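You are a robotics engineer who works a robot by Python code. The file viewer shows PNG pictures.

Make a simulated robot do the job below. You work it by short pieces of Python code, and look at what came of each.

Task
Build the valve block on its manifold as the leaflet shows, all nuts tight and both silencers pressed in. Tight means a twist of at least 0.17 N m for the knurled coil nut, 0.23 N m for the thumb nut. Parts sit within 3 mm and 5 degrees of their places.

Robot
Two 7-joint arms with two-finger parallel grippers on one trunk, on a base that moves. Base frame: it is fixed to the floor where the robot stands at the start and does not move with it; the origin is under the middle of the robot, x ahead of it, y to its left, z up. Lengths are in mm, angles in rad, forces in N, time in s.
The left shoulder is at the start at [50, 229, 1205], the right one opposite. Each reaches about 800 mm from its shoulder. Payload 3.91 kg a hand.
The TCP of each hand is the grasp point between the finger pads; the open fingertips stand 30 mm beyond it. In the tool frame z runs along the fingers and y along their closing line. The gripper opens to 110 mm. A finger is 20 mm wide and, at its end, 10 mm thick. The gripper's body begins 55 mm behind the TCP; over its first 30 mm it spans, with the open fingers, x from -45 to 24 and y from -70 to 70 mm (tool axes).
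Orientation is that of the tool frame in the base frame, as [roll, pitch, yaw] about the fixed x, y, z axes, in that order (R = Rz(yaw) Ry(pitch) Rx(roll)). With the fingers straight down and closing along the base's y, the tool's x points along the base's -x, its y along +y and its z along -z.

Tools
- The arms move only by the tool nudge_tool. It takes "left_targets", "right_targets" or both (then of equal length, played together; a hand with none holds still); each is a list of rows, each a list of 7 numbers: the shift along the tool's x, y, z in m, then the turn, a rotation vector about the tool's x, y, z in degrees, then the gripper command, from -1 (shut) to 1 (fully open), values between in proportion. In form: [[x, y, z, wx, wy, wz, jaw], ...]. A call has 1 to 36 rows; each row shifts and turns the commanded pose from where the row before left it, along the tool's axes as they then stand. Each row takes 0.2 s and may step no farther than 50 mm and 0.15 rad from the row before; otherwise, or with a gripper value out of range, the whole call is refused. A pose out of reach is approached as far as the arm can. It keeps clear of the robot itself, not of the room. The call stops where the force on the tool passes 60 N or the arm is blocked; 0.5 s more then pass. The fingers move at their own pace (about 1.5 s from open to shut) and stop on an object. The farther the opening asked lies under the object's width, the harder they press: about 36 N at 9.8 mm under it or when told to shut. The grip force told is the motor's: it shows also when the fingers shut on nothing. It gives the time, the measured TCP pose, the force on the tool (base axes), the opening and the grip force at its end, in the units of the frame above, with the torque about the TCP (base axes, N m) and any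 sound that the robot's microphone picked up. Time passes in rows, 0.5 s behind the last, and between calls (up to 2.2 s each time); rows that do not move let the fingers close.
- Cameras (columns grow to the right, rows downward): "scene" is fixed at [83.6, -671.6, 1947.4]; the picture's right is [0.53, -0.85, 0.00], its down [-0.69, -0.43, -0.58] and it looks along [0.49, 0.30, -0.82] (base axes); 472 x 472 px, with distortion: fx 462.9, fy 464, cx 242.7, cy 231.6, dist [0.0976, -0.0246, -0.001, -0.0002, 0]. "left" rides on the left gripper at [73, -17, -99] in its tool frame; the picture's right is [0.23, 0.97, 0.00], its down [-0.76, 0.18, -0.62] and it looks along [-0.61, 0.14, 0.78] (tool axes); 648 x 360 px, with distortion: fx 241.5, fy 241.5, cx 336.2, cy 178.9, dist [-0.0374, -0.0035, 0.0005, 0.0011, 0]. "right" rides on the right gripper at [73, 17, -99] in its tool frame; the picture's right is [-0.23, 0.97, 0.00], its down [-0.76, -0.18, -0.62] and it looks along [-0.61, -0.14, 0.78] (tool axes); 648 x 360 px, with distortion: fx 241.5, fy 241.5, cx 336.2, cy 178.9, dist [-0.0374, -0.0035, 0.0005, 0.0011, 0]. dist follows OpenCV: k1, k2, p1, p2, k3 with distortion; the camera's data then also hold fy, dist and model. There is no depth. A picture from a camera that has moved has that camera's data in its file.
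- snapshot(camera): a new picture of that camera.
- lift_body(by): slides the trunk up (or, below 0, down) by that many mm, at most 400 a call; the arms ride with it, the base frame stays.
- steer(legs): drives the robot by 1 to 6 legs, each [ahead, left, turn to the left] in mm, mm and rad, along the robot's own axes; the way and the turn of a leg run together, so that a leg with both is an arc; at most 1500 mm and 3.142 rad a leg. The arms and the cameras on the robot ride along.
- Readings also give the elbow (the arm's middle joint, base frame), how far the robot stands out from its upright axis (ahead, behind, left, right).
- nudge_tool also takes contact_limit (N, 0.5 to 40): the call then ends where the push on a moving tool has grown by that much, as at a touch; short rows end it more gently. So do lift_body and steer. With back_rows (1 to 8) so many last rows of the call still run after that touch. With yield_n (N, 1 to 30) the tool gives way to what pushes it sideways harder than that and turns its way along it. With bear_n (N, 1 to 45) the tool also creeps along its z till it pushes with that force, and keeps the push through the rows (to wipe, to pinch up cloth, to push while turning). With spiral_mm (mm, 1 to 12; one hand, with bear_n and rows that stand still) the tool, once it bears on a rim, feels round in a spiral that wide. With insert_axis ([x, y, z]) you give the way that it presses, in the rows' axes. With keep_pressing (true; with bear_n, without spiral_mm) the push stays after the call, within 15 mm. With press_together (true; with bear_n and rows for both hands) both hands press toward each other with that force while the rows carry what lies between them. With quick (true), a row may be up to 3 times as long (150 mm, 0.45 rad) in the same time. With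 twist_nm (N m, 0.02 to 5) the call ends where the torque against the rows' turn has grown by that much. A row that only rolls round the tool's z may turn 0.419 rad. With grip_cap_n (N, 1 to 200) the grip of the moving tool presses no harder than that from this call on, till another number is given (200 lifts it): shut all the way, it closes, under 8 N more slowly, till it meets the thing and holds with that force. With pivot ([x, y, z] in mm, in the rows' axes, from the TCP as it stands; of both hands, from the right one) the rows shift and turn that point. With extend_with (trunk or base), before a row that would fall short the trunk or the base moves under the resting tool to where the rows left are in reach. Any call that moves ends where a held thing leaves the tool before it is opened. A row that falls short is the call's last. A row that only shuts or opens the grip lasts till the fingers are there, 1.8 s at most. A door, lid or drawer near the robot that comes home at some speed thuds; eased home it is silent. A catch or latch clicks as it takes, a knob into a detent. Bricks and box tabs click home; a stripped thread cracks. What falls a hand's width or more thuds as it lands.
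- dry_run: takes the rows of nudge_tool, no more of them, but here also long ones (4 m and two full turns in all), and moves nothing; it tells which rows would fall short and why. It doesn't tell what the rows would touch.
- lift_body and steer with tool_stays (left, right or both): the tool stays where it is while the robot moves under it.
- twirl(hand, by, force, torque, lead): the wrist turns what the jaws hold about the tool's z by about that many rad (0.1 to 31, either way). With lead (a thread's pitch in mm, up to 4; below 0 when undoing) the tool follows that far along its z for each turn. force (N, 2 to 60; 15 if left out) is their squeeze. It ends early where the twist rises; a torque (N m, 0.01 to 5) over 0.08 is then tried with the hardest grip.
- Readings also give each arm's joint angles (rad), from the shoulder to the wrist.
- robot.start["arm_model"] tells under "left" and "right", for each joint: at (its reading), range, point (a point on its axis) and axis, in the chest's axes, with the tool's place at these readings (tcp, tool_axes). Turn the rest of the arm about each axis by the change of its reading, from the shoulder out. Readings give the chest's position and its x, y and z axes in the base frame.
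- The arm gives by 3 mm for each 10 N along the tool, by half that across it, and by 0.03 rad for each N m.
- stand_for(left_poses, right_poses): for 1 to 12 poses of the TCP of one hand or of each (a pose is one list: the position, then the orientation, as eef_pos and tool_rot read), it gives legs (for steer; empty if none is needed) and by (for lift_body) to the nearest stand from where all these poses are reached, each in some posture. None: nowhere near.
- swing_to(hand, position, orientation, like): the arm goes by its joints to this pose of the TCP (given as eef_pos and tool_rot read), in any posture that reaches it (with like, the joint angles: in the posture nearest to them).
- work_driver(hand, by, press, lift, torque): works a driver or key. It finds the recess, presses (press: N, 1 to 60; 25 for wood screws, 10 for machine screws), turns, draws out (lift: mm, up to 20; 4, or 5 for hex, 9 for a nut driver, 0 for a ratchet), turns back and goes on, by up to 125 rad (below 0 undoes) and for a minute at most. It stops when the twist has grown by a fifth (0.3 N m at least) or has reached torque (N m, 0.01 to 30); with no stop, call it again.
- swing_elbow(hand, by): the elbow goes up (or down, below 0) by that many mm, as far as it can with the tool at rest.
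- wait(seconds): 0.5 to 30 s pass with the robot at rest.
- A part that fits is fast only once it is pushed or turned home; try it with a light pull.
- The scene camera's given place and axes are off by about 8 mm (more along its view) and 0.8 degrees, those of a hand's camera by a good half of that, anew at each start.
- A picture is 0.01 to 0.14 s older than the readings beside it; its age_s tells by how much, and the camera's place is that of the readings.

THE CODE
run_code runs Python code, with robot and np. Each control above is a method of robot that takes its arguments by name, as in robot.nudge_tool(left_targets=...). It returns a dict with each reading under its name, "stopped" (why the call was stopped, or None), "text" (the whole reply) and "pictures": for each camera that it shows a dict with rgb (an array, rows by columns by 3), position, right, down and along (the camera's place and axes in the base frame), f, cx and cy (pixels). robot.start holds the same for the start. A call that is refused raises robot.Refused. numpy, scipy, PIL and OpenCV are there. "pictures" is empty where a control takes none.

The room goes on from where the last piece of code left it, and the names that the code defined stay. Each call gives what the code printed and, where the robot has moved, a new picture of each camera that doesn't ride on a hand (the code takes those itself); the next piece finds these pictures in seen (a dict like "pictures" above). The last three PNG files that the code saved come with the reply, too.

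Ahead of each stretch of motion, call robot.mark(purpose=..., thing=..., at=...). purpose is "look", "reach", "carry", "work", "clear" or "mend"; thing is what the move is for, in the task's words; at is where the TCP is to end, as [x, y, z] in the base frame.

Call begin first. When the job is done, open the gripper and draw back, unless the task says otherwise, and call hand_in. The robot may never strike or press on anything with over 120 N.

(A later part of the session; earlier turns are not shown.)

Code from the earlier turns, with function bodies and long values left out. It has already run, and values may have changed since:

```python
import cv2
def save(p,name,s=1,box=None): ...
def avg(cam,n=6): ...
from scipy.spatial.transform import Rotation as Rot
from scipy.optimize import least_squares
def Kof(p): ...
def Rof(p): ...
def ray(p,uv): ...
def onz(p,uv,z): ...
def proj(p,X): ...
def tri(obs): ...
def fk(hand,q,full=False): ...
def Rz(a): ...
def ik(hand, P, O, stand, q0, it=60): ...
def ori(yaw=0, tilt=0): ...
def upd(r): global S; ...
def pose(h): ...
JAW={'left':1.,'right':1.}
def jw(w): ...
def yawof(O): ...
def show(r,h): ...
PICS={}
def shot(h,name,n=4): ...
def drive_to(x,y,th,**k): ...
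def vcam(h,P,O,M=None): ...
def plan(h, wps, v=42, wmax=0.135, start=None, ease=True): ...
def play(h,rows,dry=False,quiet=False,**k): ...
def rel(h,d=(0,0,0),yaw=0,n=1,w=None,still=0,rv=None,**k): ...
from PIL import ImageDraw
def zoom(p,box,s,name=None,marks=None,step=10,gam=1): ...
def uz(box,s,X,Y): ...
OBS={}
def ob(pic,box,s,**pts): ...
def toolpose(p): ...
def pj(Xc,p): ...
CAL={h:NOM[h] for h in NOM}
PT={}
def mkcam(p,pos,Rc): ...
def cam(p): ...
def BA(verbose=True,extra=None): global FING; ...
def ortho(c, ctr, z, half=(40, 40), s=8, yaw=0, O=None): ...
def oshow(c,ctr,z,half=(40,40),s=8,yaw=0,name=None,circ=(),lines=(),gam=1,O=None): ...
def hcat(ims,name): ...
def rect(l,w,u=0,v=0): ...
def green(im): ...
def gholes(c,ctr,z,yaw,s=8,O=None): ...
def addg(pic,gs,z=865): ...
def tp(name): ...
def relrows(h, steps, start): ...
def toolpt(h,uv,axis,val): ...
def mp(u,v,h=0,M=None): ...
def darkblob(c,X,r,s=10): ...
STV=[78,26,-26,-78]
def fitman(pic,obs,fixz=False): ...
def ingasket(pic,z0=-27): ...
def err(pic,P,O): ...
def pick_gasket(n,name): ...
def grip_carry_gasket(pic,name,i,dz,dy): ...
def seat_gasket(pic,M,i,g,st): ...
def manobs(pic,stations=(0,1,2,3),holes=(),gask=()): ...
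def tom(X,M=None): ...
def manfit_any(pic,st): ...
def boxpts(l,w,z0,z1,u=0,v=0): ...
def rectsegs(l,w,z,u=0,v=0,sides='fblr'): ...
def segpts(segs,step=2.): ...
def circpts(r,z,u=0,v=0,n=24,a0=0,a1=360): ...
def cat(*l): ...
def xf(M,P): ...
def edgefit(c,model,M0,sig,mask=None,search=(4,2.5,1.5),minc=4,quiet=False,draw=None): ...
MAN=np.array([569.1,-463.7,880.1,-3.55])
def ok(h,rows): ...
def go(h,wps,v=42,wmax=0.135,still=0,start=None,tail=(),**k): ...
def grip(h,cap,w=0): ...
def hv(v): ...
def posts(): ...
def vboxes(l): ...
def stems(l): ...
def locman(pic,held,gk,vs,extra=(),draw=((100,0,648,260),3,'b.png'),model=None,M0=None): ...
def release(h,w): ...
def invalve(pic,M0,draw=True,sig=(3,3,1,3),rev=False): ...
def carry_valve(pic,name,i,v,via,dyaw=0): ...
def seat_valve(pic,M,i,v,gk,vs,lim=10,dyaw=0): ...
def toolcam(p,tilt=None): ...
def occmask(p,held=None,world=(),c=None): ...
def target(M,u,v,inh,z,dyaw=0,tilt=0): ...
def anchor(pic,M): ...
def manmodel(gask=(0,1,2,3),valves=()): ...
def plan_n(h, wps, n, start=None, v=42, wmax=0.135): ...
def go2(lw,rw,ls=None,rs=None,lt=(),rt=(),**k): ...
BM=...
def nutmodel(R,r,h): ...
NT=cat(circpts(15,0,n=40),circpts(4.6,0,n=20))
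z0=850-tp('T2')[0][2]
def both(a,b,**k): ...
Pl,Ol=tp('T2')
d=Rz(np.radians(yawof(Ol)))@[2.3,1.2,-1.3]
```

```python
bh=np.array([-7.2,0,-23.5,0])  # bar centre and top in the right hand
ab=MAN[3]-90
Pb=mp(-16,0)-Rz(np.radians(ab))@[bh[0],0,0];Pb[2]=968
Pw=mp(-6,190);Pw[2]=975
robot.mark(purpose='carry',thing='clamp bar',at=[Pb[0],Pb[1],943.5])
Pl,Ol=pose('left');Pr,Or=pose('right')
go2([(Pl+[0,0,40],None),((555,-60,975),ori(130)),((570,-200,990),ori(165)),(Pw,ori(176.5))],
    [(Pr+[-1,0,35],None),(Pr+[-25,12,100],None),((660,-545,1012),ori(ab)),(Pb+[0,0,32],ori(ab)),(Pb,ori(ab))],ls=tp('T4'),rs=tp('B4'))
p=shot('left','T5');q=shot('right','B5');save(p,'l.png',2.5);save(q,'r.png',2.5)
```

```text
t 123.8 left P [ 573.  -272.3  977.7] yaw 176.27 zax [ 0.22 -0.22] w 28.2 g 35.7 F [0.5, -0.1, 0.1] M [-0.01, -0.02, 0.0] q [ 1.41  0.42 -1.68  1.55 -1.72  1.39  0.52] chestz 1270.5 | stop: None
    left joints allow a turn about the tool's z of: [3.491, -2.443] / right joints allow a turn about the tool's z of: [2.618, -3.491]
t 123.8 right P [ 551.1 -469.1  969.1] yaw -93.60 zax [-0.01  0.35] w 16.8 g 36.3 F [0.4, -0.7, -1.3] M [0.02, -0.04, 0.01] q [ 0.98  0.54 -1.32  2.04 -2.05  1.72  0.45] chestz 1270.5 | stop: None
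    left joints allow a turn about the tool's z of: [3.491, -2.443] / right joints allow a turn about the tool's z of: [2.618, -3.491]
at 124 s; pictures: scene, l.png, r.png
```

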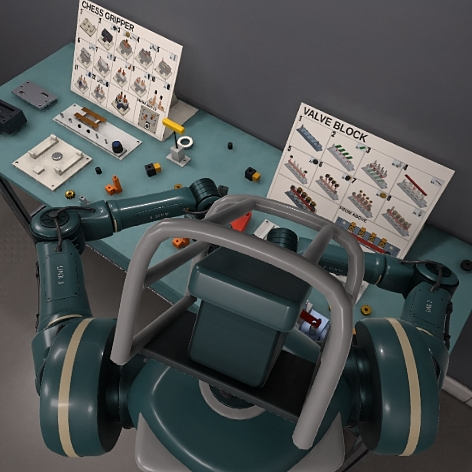

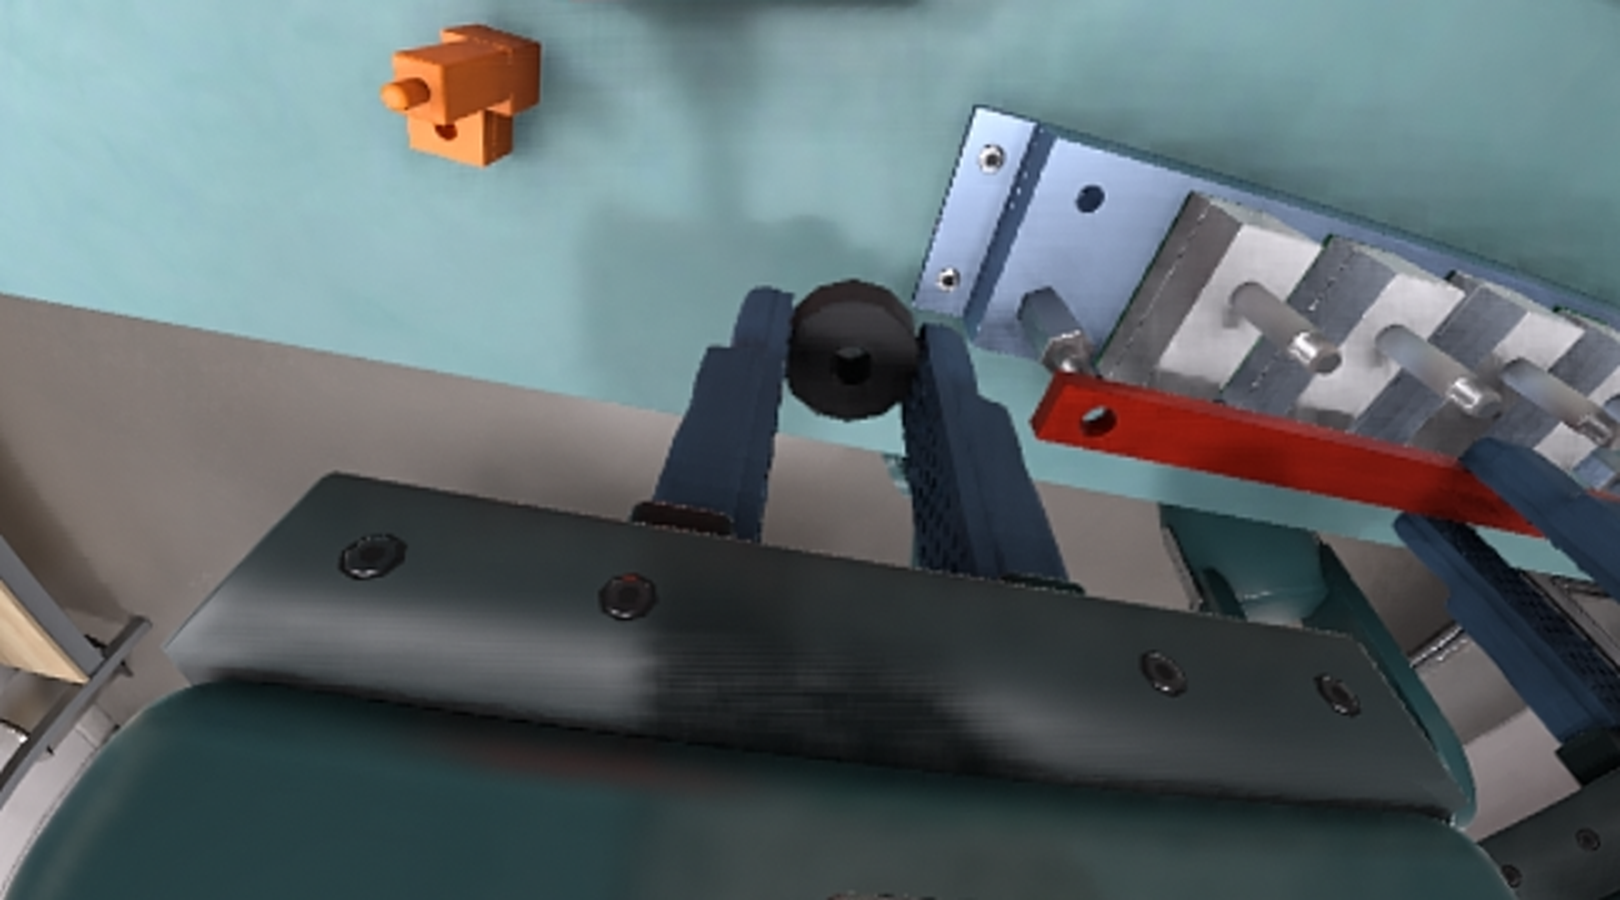

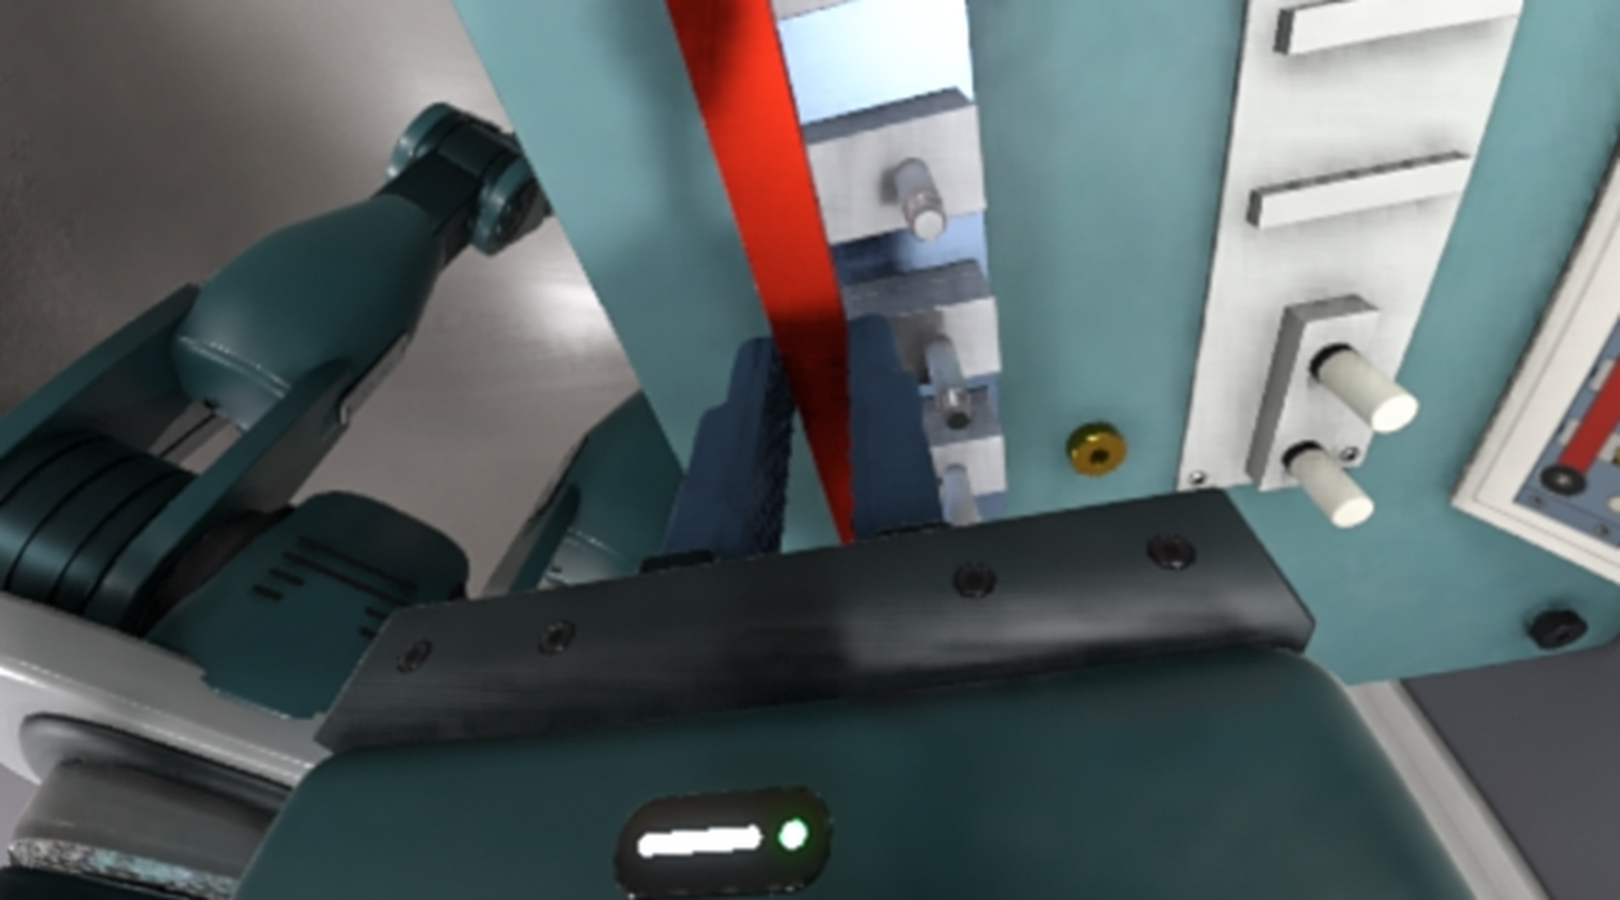

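```python
def findedges(c,P,T,M,sr,mask,minc=4):
    img=cv2.GaussianBlur(np.asarray(c['rgb']).astype(np.float32),(0,0),.6);H,W=img.shape[:2]
    X=xf(M,P);front=((X-c['position'])@Rof(c));uv=proj(c,X);t=proj(c,xf(M,P+T*.5))-uv;t/=np.linalg.norm(t,axis=1)[:,None];n=np.c_[-t[:,1],t[:,0]]
    ok=(front[:,2]>20)&(np.hypot(front[:,0],front[:,1])<1.9*front[:,2])&(uv[:,0]>4)&(uv[:,0]<W-5)&(uv[:,1]>4)&(uv[:,1]<H-5)
    if mask is not None: ok[ok]=~mask[uv[ok,1].round().astype(int),uv[ok,0].round().astype(int)]
    ds=np.arange(-sr-.5,sr+.51,.25);Q=uv[:,None,:]+ds[None,:,None]*n[:,None,:]
    pr=sum(cv2.remap(img,(Q[...,0]+k*t[:,None,0]).astype(np.float32),(Q[...,1]+k*t[:,None,1]).astype(np.float32),cv2.INTER_CUBIC,borderMode=cv2.BORDER_REPLICATE) for k in(-1,0,1))/3
    g=np.linalg.norm(pr[:,4:]-pr[:,:-4],axis=2);dd=ds[2:-2];i=g.argmax(1);gm=g.max(1);ok&=(i>0)&(i<len(dd)-1)&(gm>minc);i=np.clip(i,1,len(dd)-2);r=np.arange(len(i))
    d=dd[i]+.25*.5*(g[r,i-1]-g[r,i+1])/(g[r,i-1]-2*g[r,i]+g[r,i+1]-1e-9);return ok,uv+d[:,None]*n,n
def drawfit(c,P,M,ok,box,s,gam=.75):
    im=zoom(c,box,s,gam=gam);dr=ImageDraw.Draw(im)
    for q,o in zip(proj(c,xf(M,P)),ok):
        x=(q[0]-box[0]+.5)*s;y=(q[1]-box[1]+.5)*s
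        if abs(x)<5000 and abs(y)<5000: dr.ellipse([x-1,y-1,x+1,y+1],fill=(0,255,0) if o else (255,255,0))
    return im
def mvfit(views,M0,sig,search=(4,2.5,1.5),draw=None):
    M=np.array(M0,float);M0=M.copy()
    for sr in search:
        D=[findedges(c,mod[0],mod[1],M,sr,mask) for c,mod,mask in views]
        f=lambda m: np.concatenate([((proj(c,xf(m,mod[0][ok]))-E[ok])*n[ok]).sum(1)/.6 for (c,mod,_),(ok,E,n) in zip(views,D) if ok.any()]+[(m-M0)/sig])
        s=least_squares(f,M,loss='cauchy');M=s.x
    rs=s.fun[:-len(M)]*.6;print('mv',M,[int(d[0].sum()) for d in D],'med %.2f inl %.2f'%(np.median(abs(rs)),(abs(rs)<.7).mean()),'sd',np.sqrt(np.diag(np.linalg.pinv(s.jac.T@s.jac))))
    if draw: hcat([drawfit(c,mod[0],M,d[0],*b) for (c,mod,_),d,b in zip(views,D,draw[0])],draw[1])
    return M
def rhand(pic,h='right'):
    P,O=tp(pic);w=PICS[pic]['w'];return [P+boxpts(22,17,-31,55,0,s*(w/2+8))@np.diag([-1.,1,-1])@O.T for s in(-1,1)]+[P+boxpts(52,116,55,120)@np.diag([-1.,1,-1])@O.T]
def barbox(z): return xf(MAN,boxpts(20,270,z-9,z+1,-16,0))
HN=[boxpts(31,31,-35,-18)]
LM=cat(segpts(rectsegs(72,276,0,sides='b'),4),segpts(rectsegs(72,276,0,sides='lf'),2),circpts(4,0,22,120,16),*[segpts(rectsegs(64,26,32,0,v),3) for v in STV],*[circpts(3.5,70,14,v,10) for v in STV])
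RM=cat(*[segpts(rectsegs(64,26,32,0,v,'blr'),2) for v in STV],*[circpts(3.5,70,14,v,12) for v in STV],segpts([((36,v+14,0),(36,v+38,0)) for v in STV[1:]]))
def barstate(lp,rp,z0):
    c=cam(lp);M=mvfit([(c,LM,occmask(PICS[lp],HN,rhand(rp)+[barbox(z0)]+[xf(MAN,boxpts(8,8,34,62,14,v)) for v in STV],c))],MAN,[3,3,1,.3],draw=([((380,30,648,230),4)],'a.png'));anchor(lp,M)
    c=cam(rp);M=mvfit([(c,RM,occmask(PICS[rp],[],[barbox(z0)]+[xf(MAN,boxpts(8,8,34,58,14,v)) for v in STV],c))],MAN,[3,3,1,.1],draw=([((240,0,440,220),4)],'b.png'));anchor(rp,M)
    Pr,Or=tp(rp);c0=Pr+Rz(np.radians(yawof(Or)))@bh[:3]
    B=mvfit([(cam(lp),cat(BM,segpts([((9,-134,-8),(9,134,-8)),((-9,134,-8),(9,134,-8))],3)),occmask(PICS[lp],HN,rhand(rp),cam(lp))),(cam(rp),BM,occmask(PICS[rp]))],[*c0,yawof(Or)+90,0,0],[3,3,2,.5,1,1],draw=([((380,110,648,230),4),((240,0,400,220),3)],'c.png'))
    hL,hR=[tom(xf(B,[0,s*120,0])) for s in(1,-1)];print('holes',hL,hR,'bar in hand',Rz(-np.radians(yawof(Or)))@(B[:3]-Pr),'TCP',tom(Pr));return B,hL,hR
B,hL,hR=barstate('T5','B5',65)
```

```text
mv [ 570.22 -463.44  880.32   -3.49] [216] med 0.25 inl 0.88 sd [0.09 0.13 0.16 0.06]
mv [ 569.05 -464.12  877.62   -3.57] [131] med 0.33 inl 0.83 sd [0.11 0.13 0.3  0.08]
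mv [ 551.33 -462.53  944.6    -3.57    0.02    0.35] [149, 49] med 0.22 inl 0.93 sd [0.13 0.33 0.37 0.15 0.31 0.56]
holes [-17.76 120.07  64.55] [ -17.85 -119.93   64.45] bar in hand [ -5.98  -0.21 -26.51] TCP [-17.6   -5.91  91.01]
at 124 s; pictures: a.png, b.png, c.png
```

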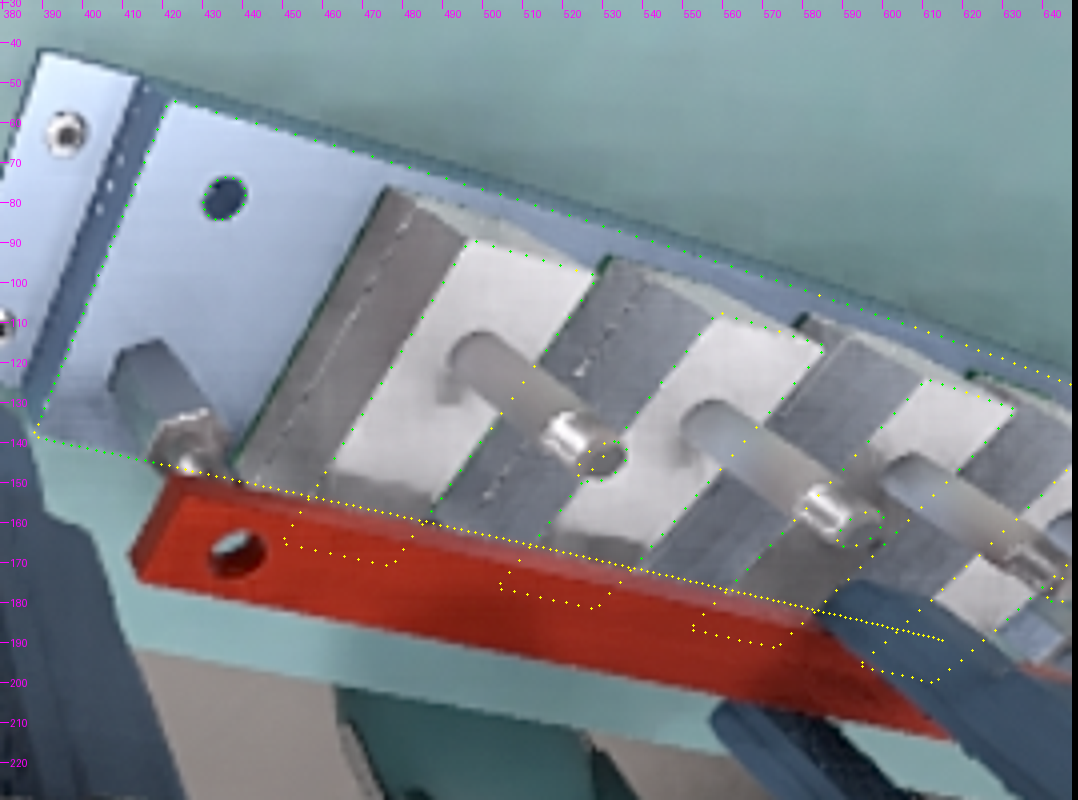

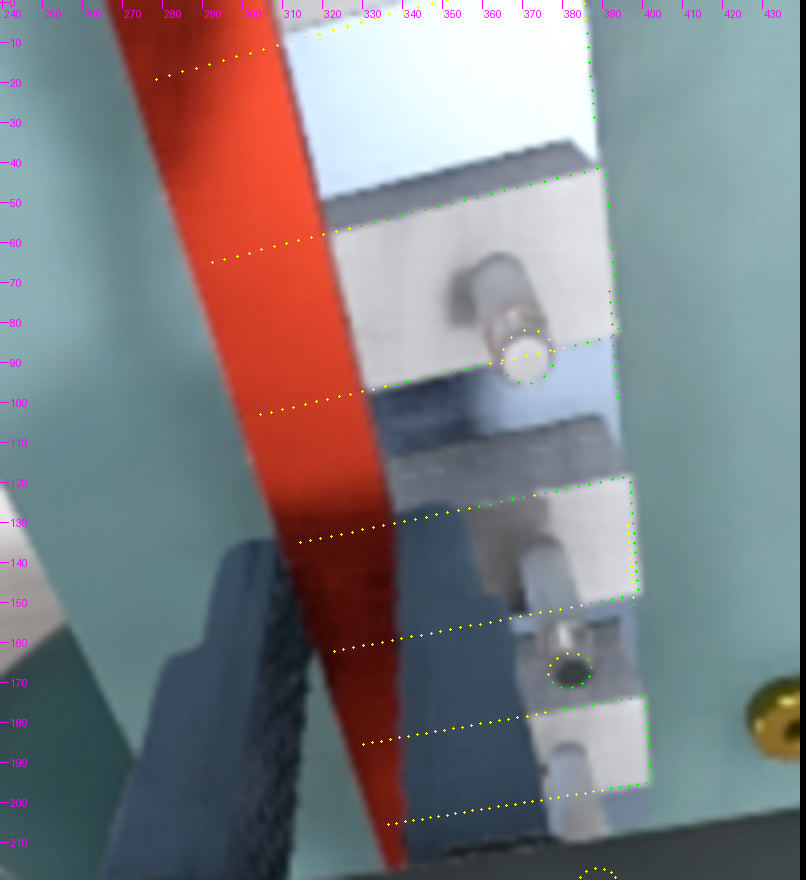

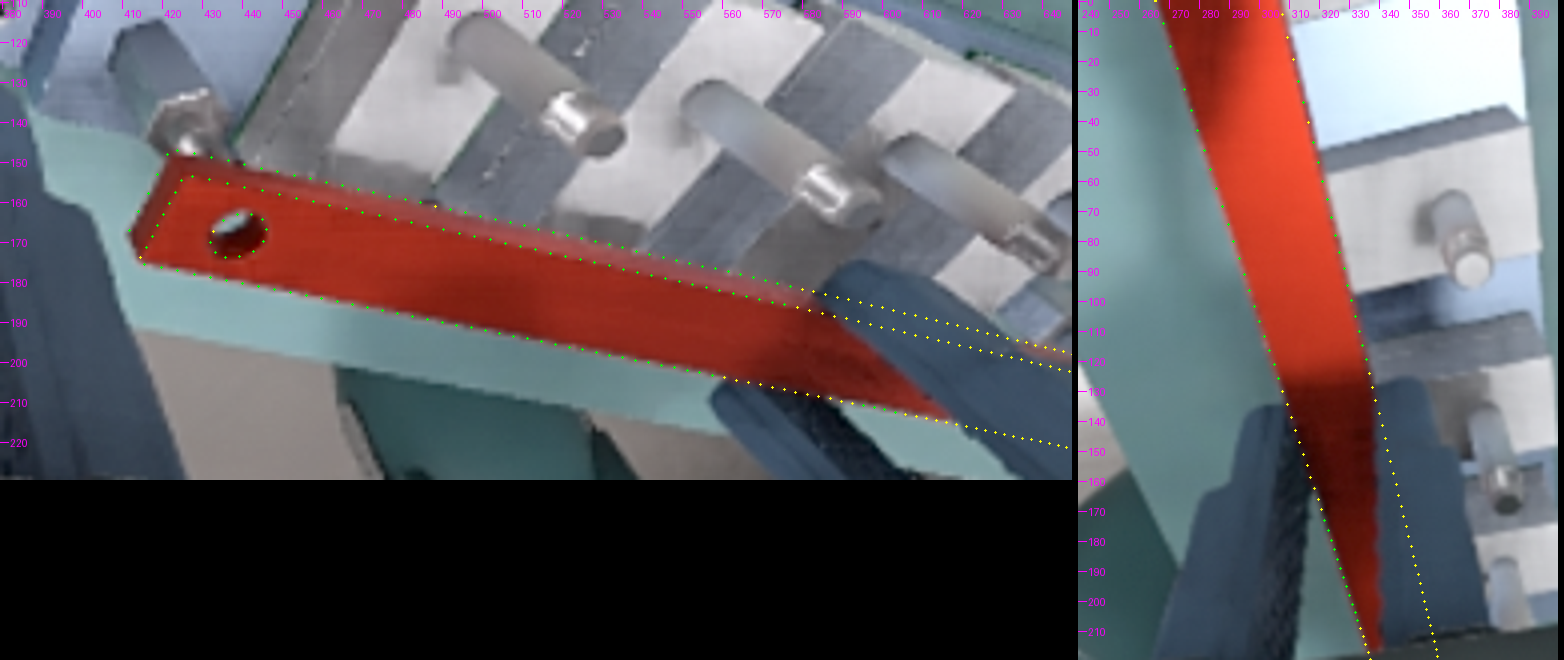

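```python
def mrel(h,pic,duvz,n=2,dyaw=0,rv=None,pause=0,**k):
    P,O=tp(pic);d=Rz(np.radians(MAN[3]))@np.array(duvz,float);On=Rot.from_rotvec(np.radians(Rz(np.radians(MAN[3]))@np.array(rv if rv is not None else [0,0,dyaw],float))).as_matrix()@O
    return play(h,relrows(h,[(P+d,On,None,n)],(P,O)),**k)
bh=np.array([-6,-.2,-26.5,0])
mrel('right','B5',[1.4,0,-4.5])
shot('left','T6');shot('right','B6');B,hL,hR=barstate('T6','B6',60)
```

```text
t 124.6 right P [ 554.3 -470.3  966.2] yaw -93.66 zax [0.04 0.23] w 16.8 g 35.6 F [0.3, 0.2, -0.7] M [0.01, -0.02, 0.0] q [ 0.98  0.55 -1.32  2.03 -2.06  1.71  0.44] chestz 1270.4 | stop: None
    right joints allow a turn about the tool's z of: [2.793, -3.491]
mv [ 569.59 -463.93  879.77   -3.57] [204] med 0.22 inl 0.90 sd [0.09 0.13 0.17 0.06]
mv [ 569.4  -464.49  878.53   -3.6 ] [132] med 0.35 inl 0.83 sd [0.11 0.13 0.3  0.1 ]
mv [ 553.78 -463.17  940.52   -3.61    0.2     0.11] [151, 51] med 0.21 inl 0.92 sd [0.14 0.38 0.39 0.16 0.34 0.55]
holes [-15.18 119.58  60.84] [ -15.46 -120.42   60.  ] bar in hand [ -6.2   -0.05 -26.11] TCP [-15.27  -6.62  86.53]
at 125 s; pictures: scene, a.png, b.png, c.png
```

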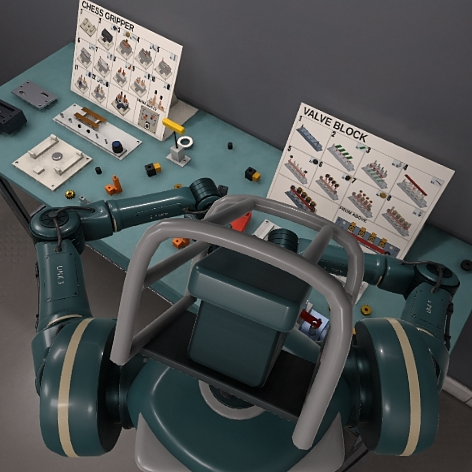

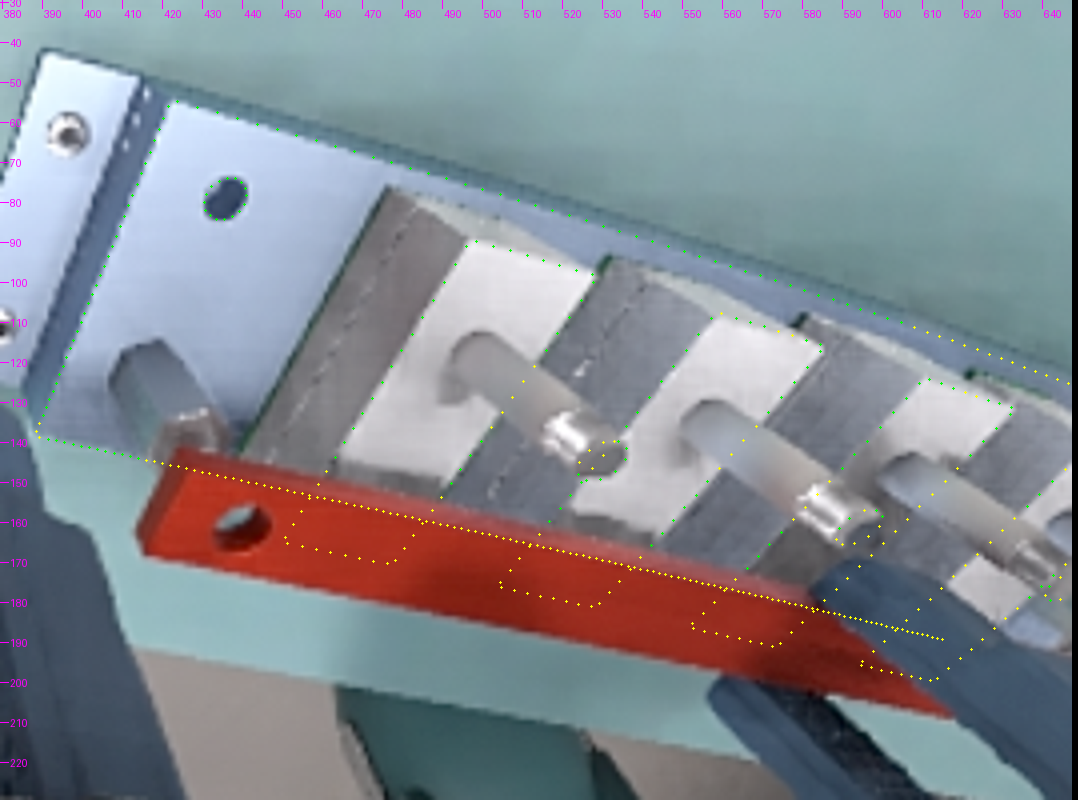

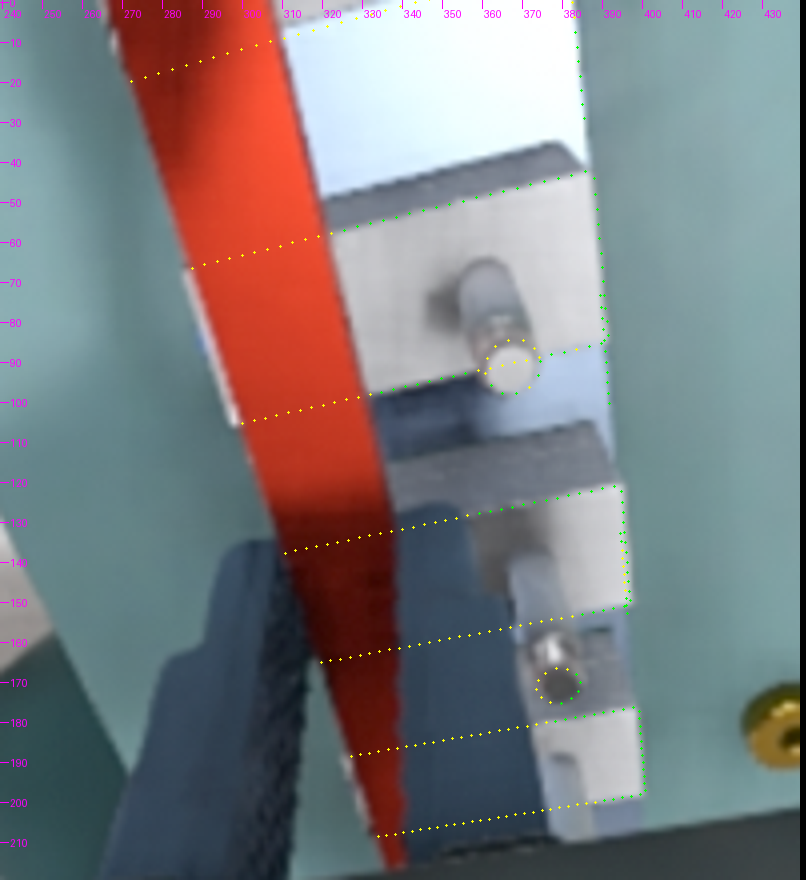

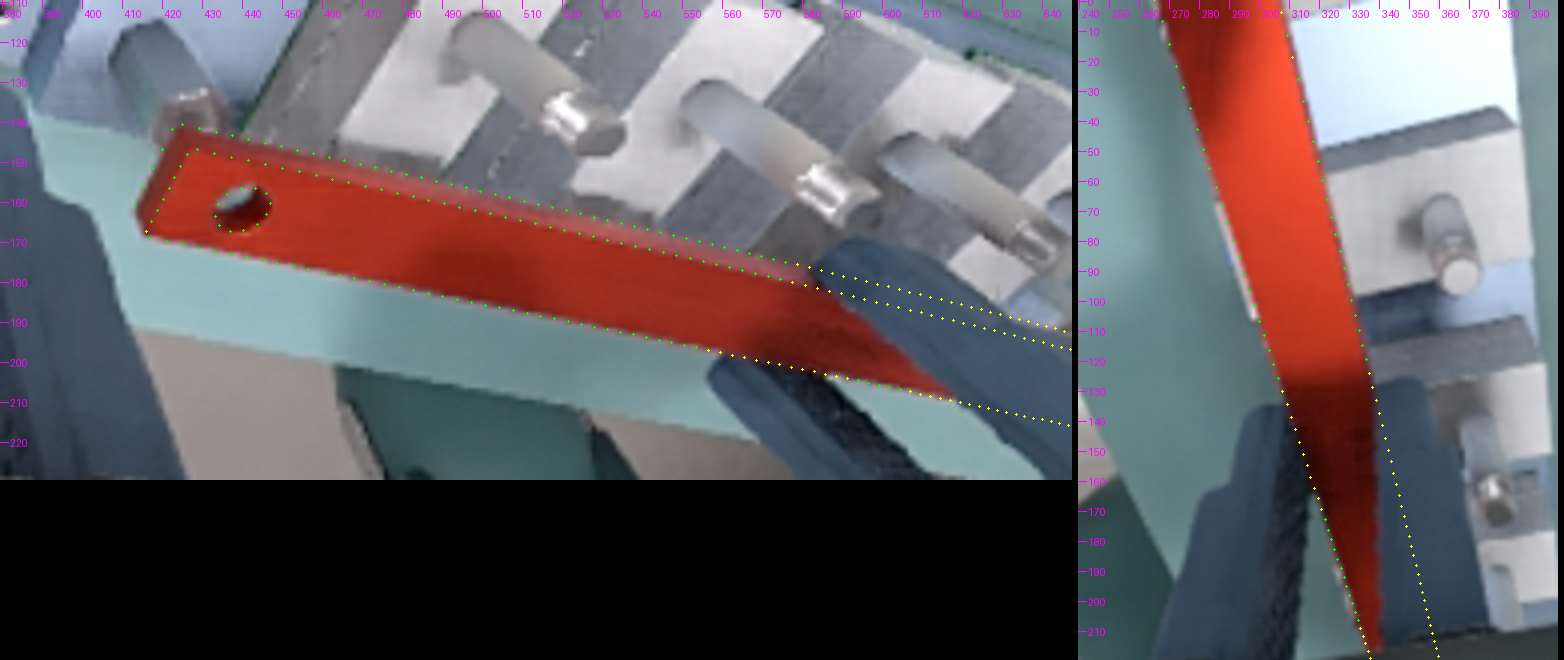

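```python
P,O=tp('B6');R=Rz(np.radians(MAN[3]))
play('right',relrows('right',[(P+R@[-.35,.2,-1.5],O,None,1),(P+R@[-.35,.2,-22.5],O,None,7)],(P,O)),contact_limit=8)
shot('left','T7');shot('right','B7');dz=tp('B7')[0][2]-toolpose(PICS['B6'])[0][2];print(dz)
B,hL,hR=barstate('T7','B7',60.4+dz)
```

```text
t 126.8 right P [ 554.1 -469.9  947.3] yaw -93.66 zax [0.07 0.63] w 16.8 g 36.0 F [0.2, -0.9, 0.4] M [-0.08, 0.01, -0.02] q [ 0.95  0.55 -1.35  2.01 -2.1   1.67  0.43] chestz 1270.4 | stop: stopped in row 8 (right hand): the force on the tool changed by as much as was asked; the commanded pose now lies on the row's line, as far along as the tool got
    right joints allow a turn about the tool's z of: [2.793, -3.491] / stopped in row 8 (right hand): the force on the tool changed by as much as was asked; the commanded pose now lies on the row's line, as far along as the tool got
-17.610551380421043
mv [ 569.57 -464.    879.76   -3.53] [178] med 0.20 inl 0.90 sd [0.1  0.14 0.2  0.07]
mv [ 569.89 -464.42  878.23   -3.53] [114] med 0.39 inl 0.79 sd [0.11 0.12 0.27 0.09]
mv [ 553.59 -463.16  922.34   -3.77    1.99    8.33] [113, 54] med 0.23 inl 0.93 sd [0.15 0.42 0.57 0.14 0.41 1.71]
holes [-14.75 119.5   46.4 ] [ -16.27 -120.35   38.09] bar in hand [ -6.42  -0.04 -26.98] TCP [-15.48  -6.85  69.22]
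at 127 s; pictures: scene, a.png, b.png, c.png
```

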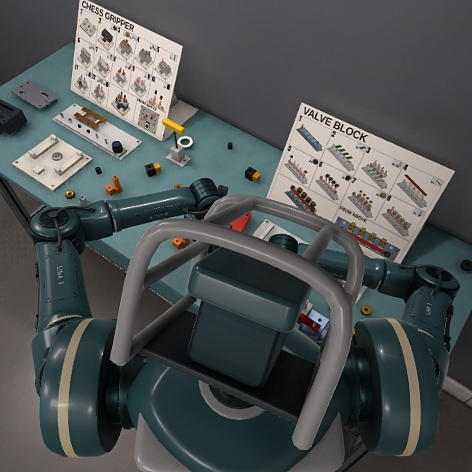

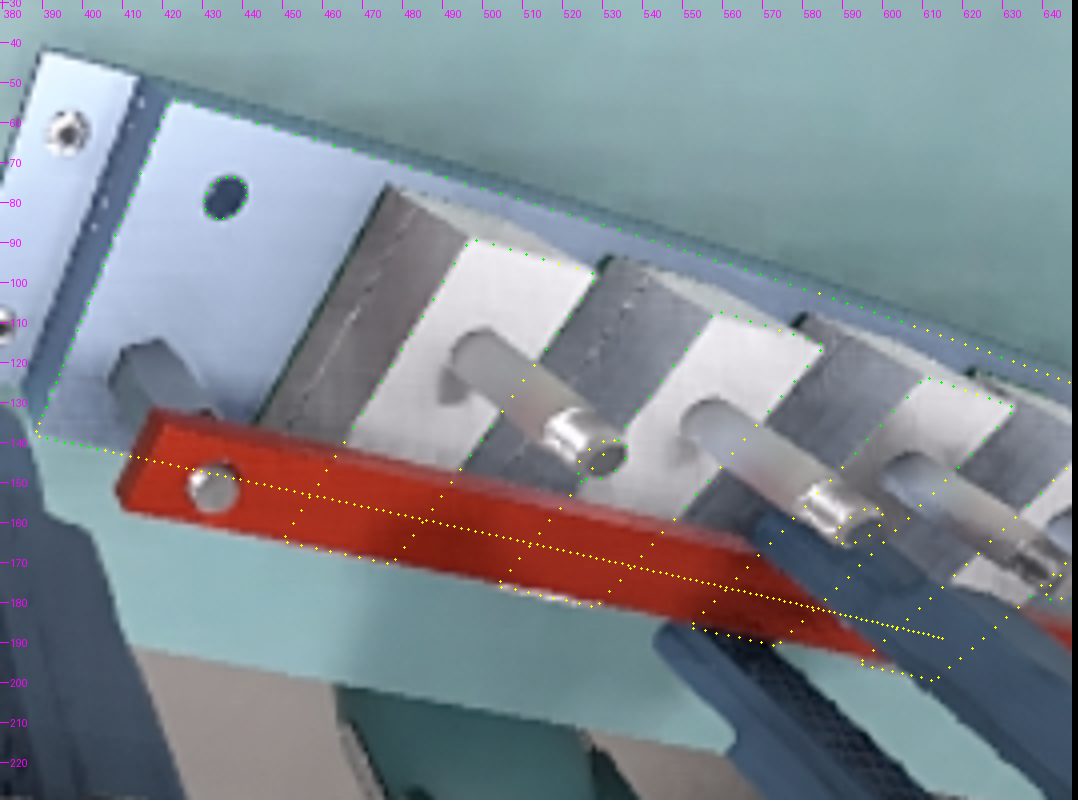

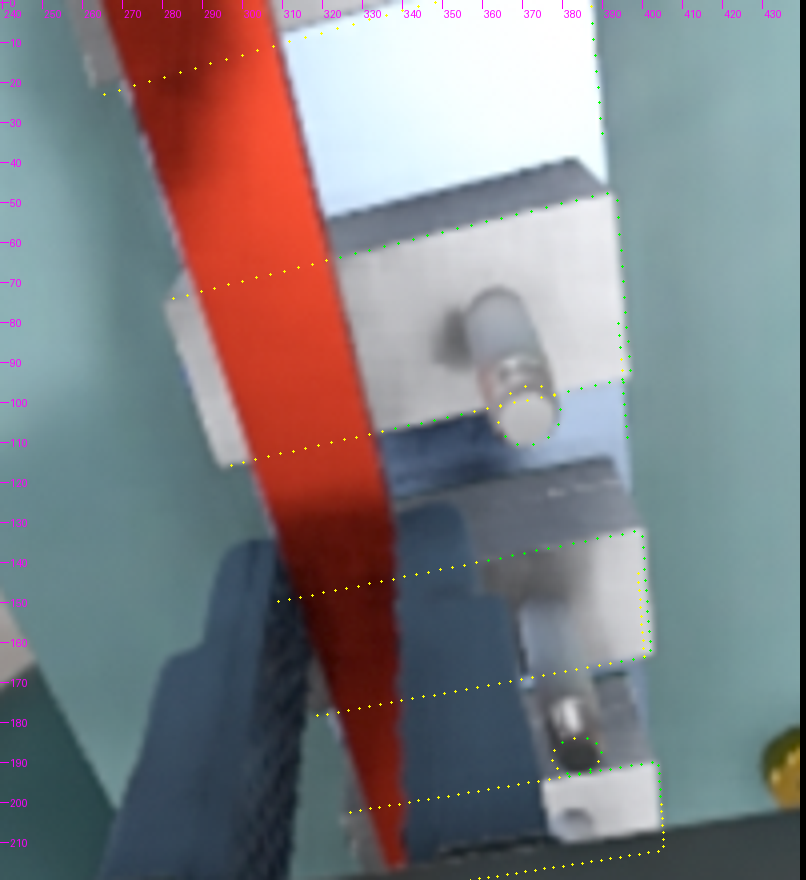

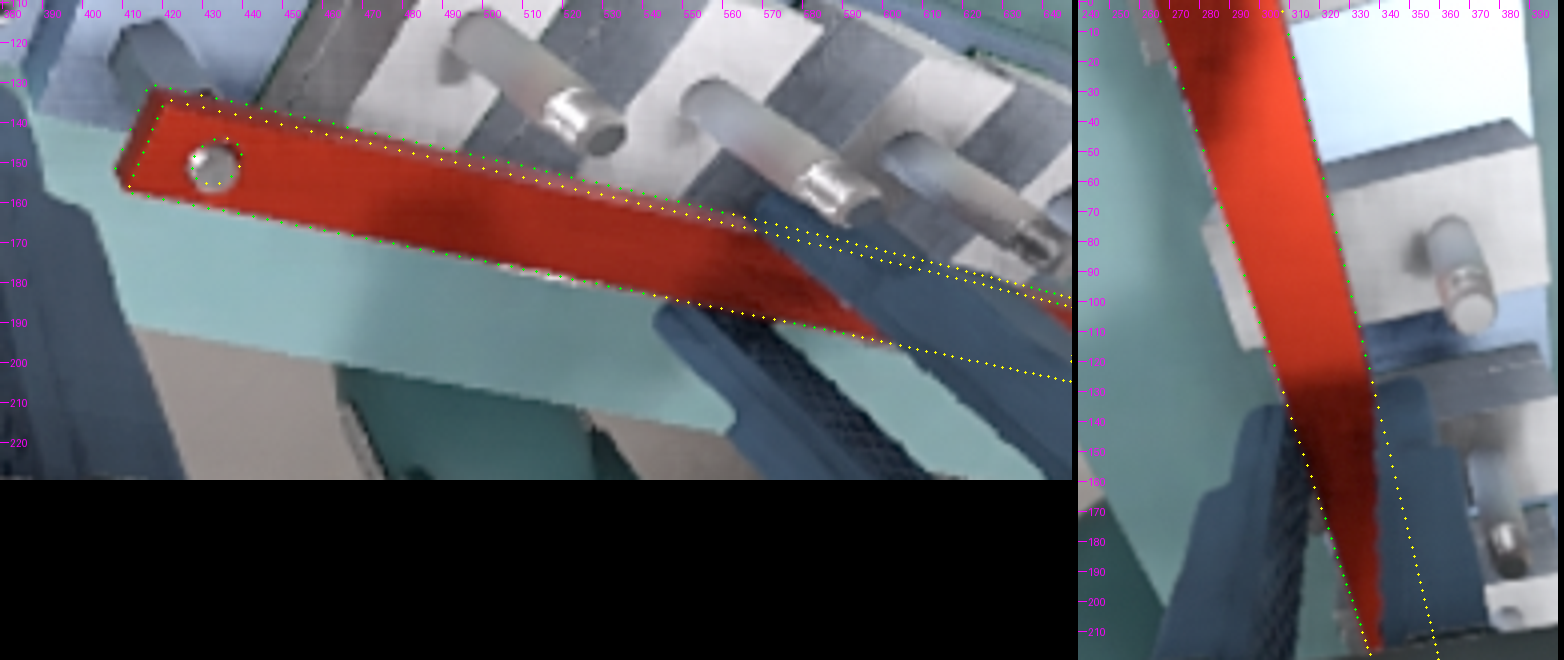

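```python
P,O=tp('B7')
play('right',relrows('right',[(P+R@[-.6,.1,0],O,None,1),(P+R@[-.6,.1,-5],O,None,3)],(P,O)),contact_limit=12)
shot('left','T8');shot('right','B8')
B,hL,hR=barstate('T8','B8',41)
sc=avg('scene');zoom(sc,(285,295,345,355),10,'a.png',gam=.7)
```

```text
t 127.8 right P [ 554.  -469.6  947.2] yaw -93.71 zax [-0.    0.46] w 16.8 g 35.7 F [0.3, -3.0, 9.3] M [0.13, 0.0, -0.04] q [ 0.95  0.55 -1.35  2.01 -2.09  1.67  0.43] chestz 1271.0 | stop: None
    right joints allow a turn about the tool's z of: [2.793, -3.665]
mv [ 569.66 -463.95  879.61   -3.54] [184] med 0.18 inl 0.91 sd [0.1  0.13 0.18 0.06]
mv [ 569.28 -464.41  878.08   -3.5 ] [115] med 0.31 inl 0.89 sd [0.1  0.11 0.26 0.11]
mv [ 553.53 -463.16  922.42   -3.72    1.87    8.91] [110, 52] med 0.23 inl 0.94 sd [0.16 0.44 0.58 0.16 0.46 1.63]
holes [-14.91 119.51  46.23] [ -16.24 -120.36   38.41] bar in hand [ -6.12  -0.05 -26.92] TCP [-15.55  -6.54  69.24]
at 128 s; pictures: scene, b.png, c.png, a.png
```

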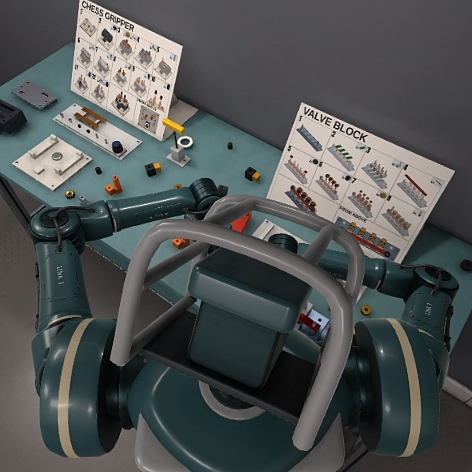

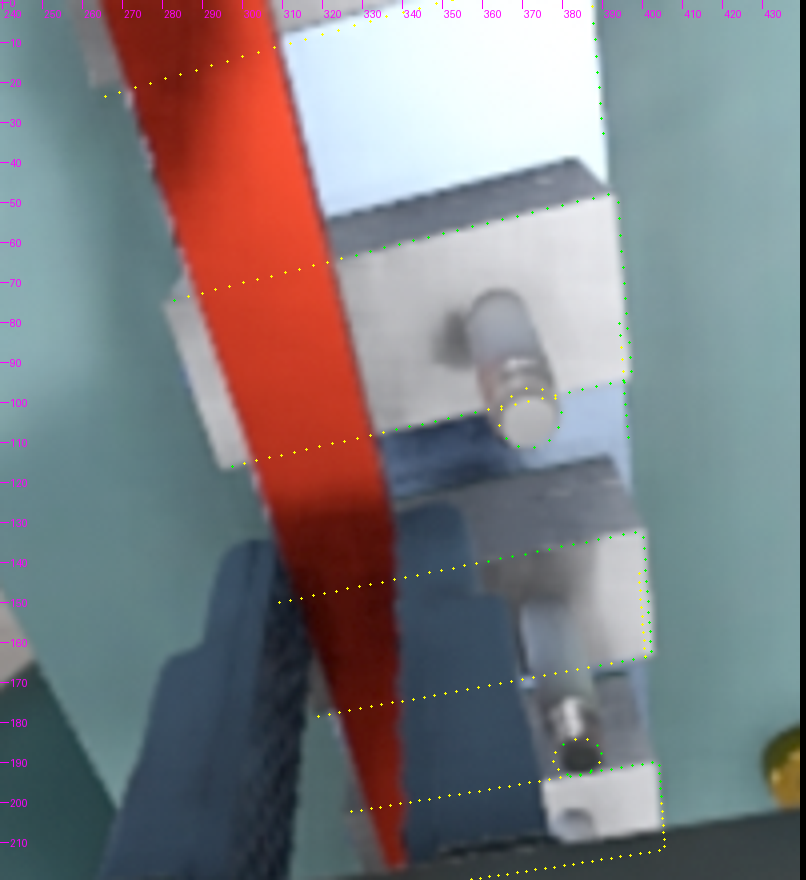

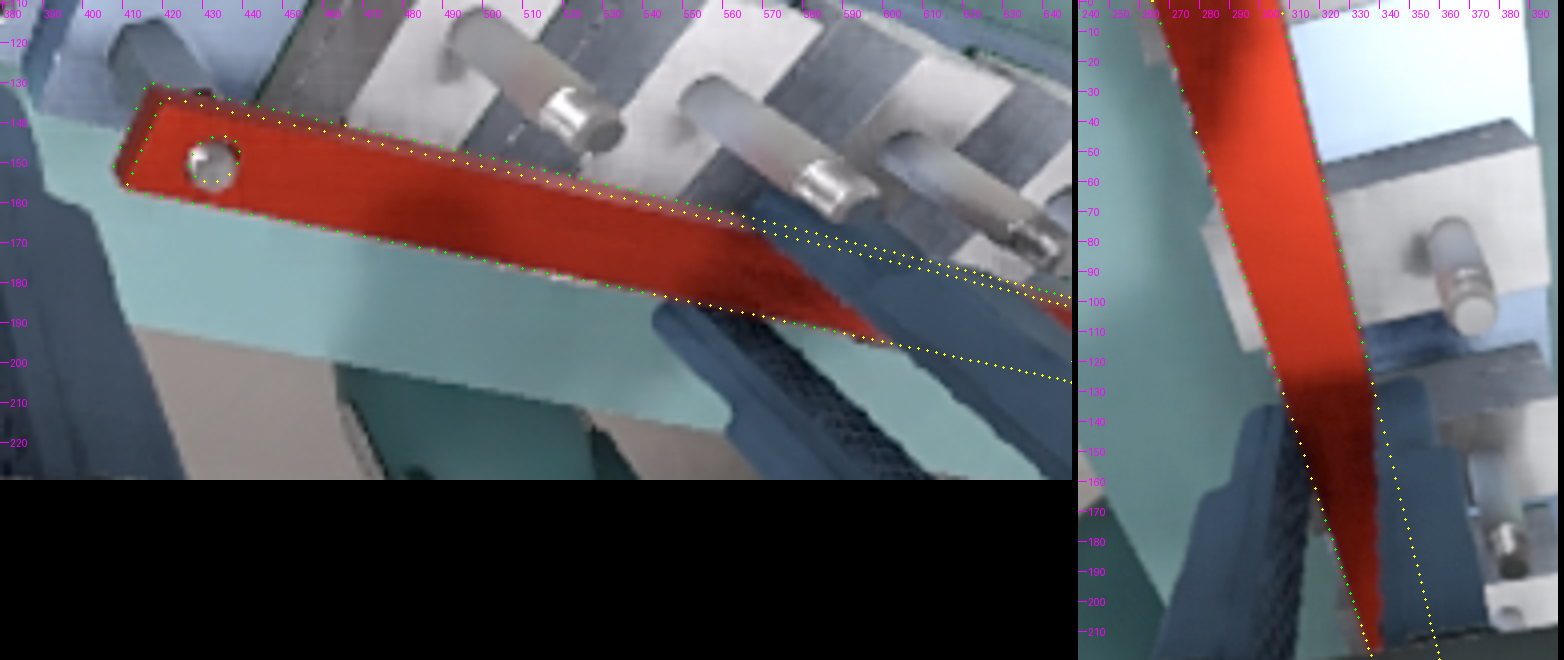

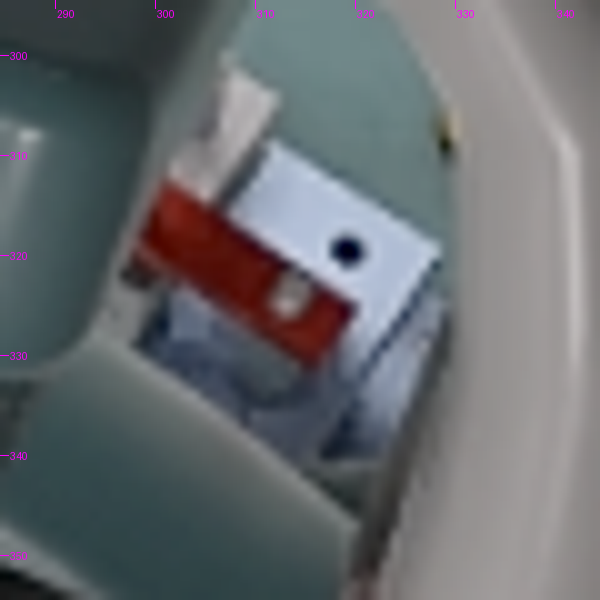

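```python
BM2=cat(segpts(rectsegs(18,268,0,sides='fb'),3),segpts(rectsegs(18,268,0,sides='l'),1))
def barfit(lp,rp,M0):
    B=mvfit([(cam(lp),cat(BM2,segpts([((9,-134,-8),(9,134,-8)),((-9,134,-8),(9,134,-8))],2)),occmask(PICS[lp],HN,rhand(rp),cam(lp))),(cam(rp),BM2,occmask(PICS[rp]))],M0,[3,3,2,.5,2,.05],search=(2.5,1.5,1.2),draw=([((390,110,648,230),4),((240,0,400,220),3)],'c.png'))
    print('holes',*[tom(xf(B,[0,s*120,0])) for s in(1,-1)]);return B
B=barfit('T8','B8',[553.4,-463.2,923,-3.6,2,0])
hcat([oshow('T8',mp(-16,120),MAN[2]+z,(18,18),12,MAN[3],circ=[(0,0,4.5)],gam=.7) for z in (47,49.5)]+[oshow('VD7',mp(-16,120),MAN[2]+39,(18,18),12,MAN[3],circ=[(0,0,4)],gam=.7)],'a.png')
```

```text
mv [ 553.7  -463.12  924.31   -3.48    1.04    0.  ] [174, 46] med 0.24 inl 0.96 sd [0.17 0.42 0.49 0.18 0.44 0.05]
holes [-15.55 119.6   46.39] [ -15.26 -120.36   42.02]
at 128 s; pictures: c.png, a.png
```

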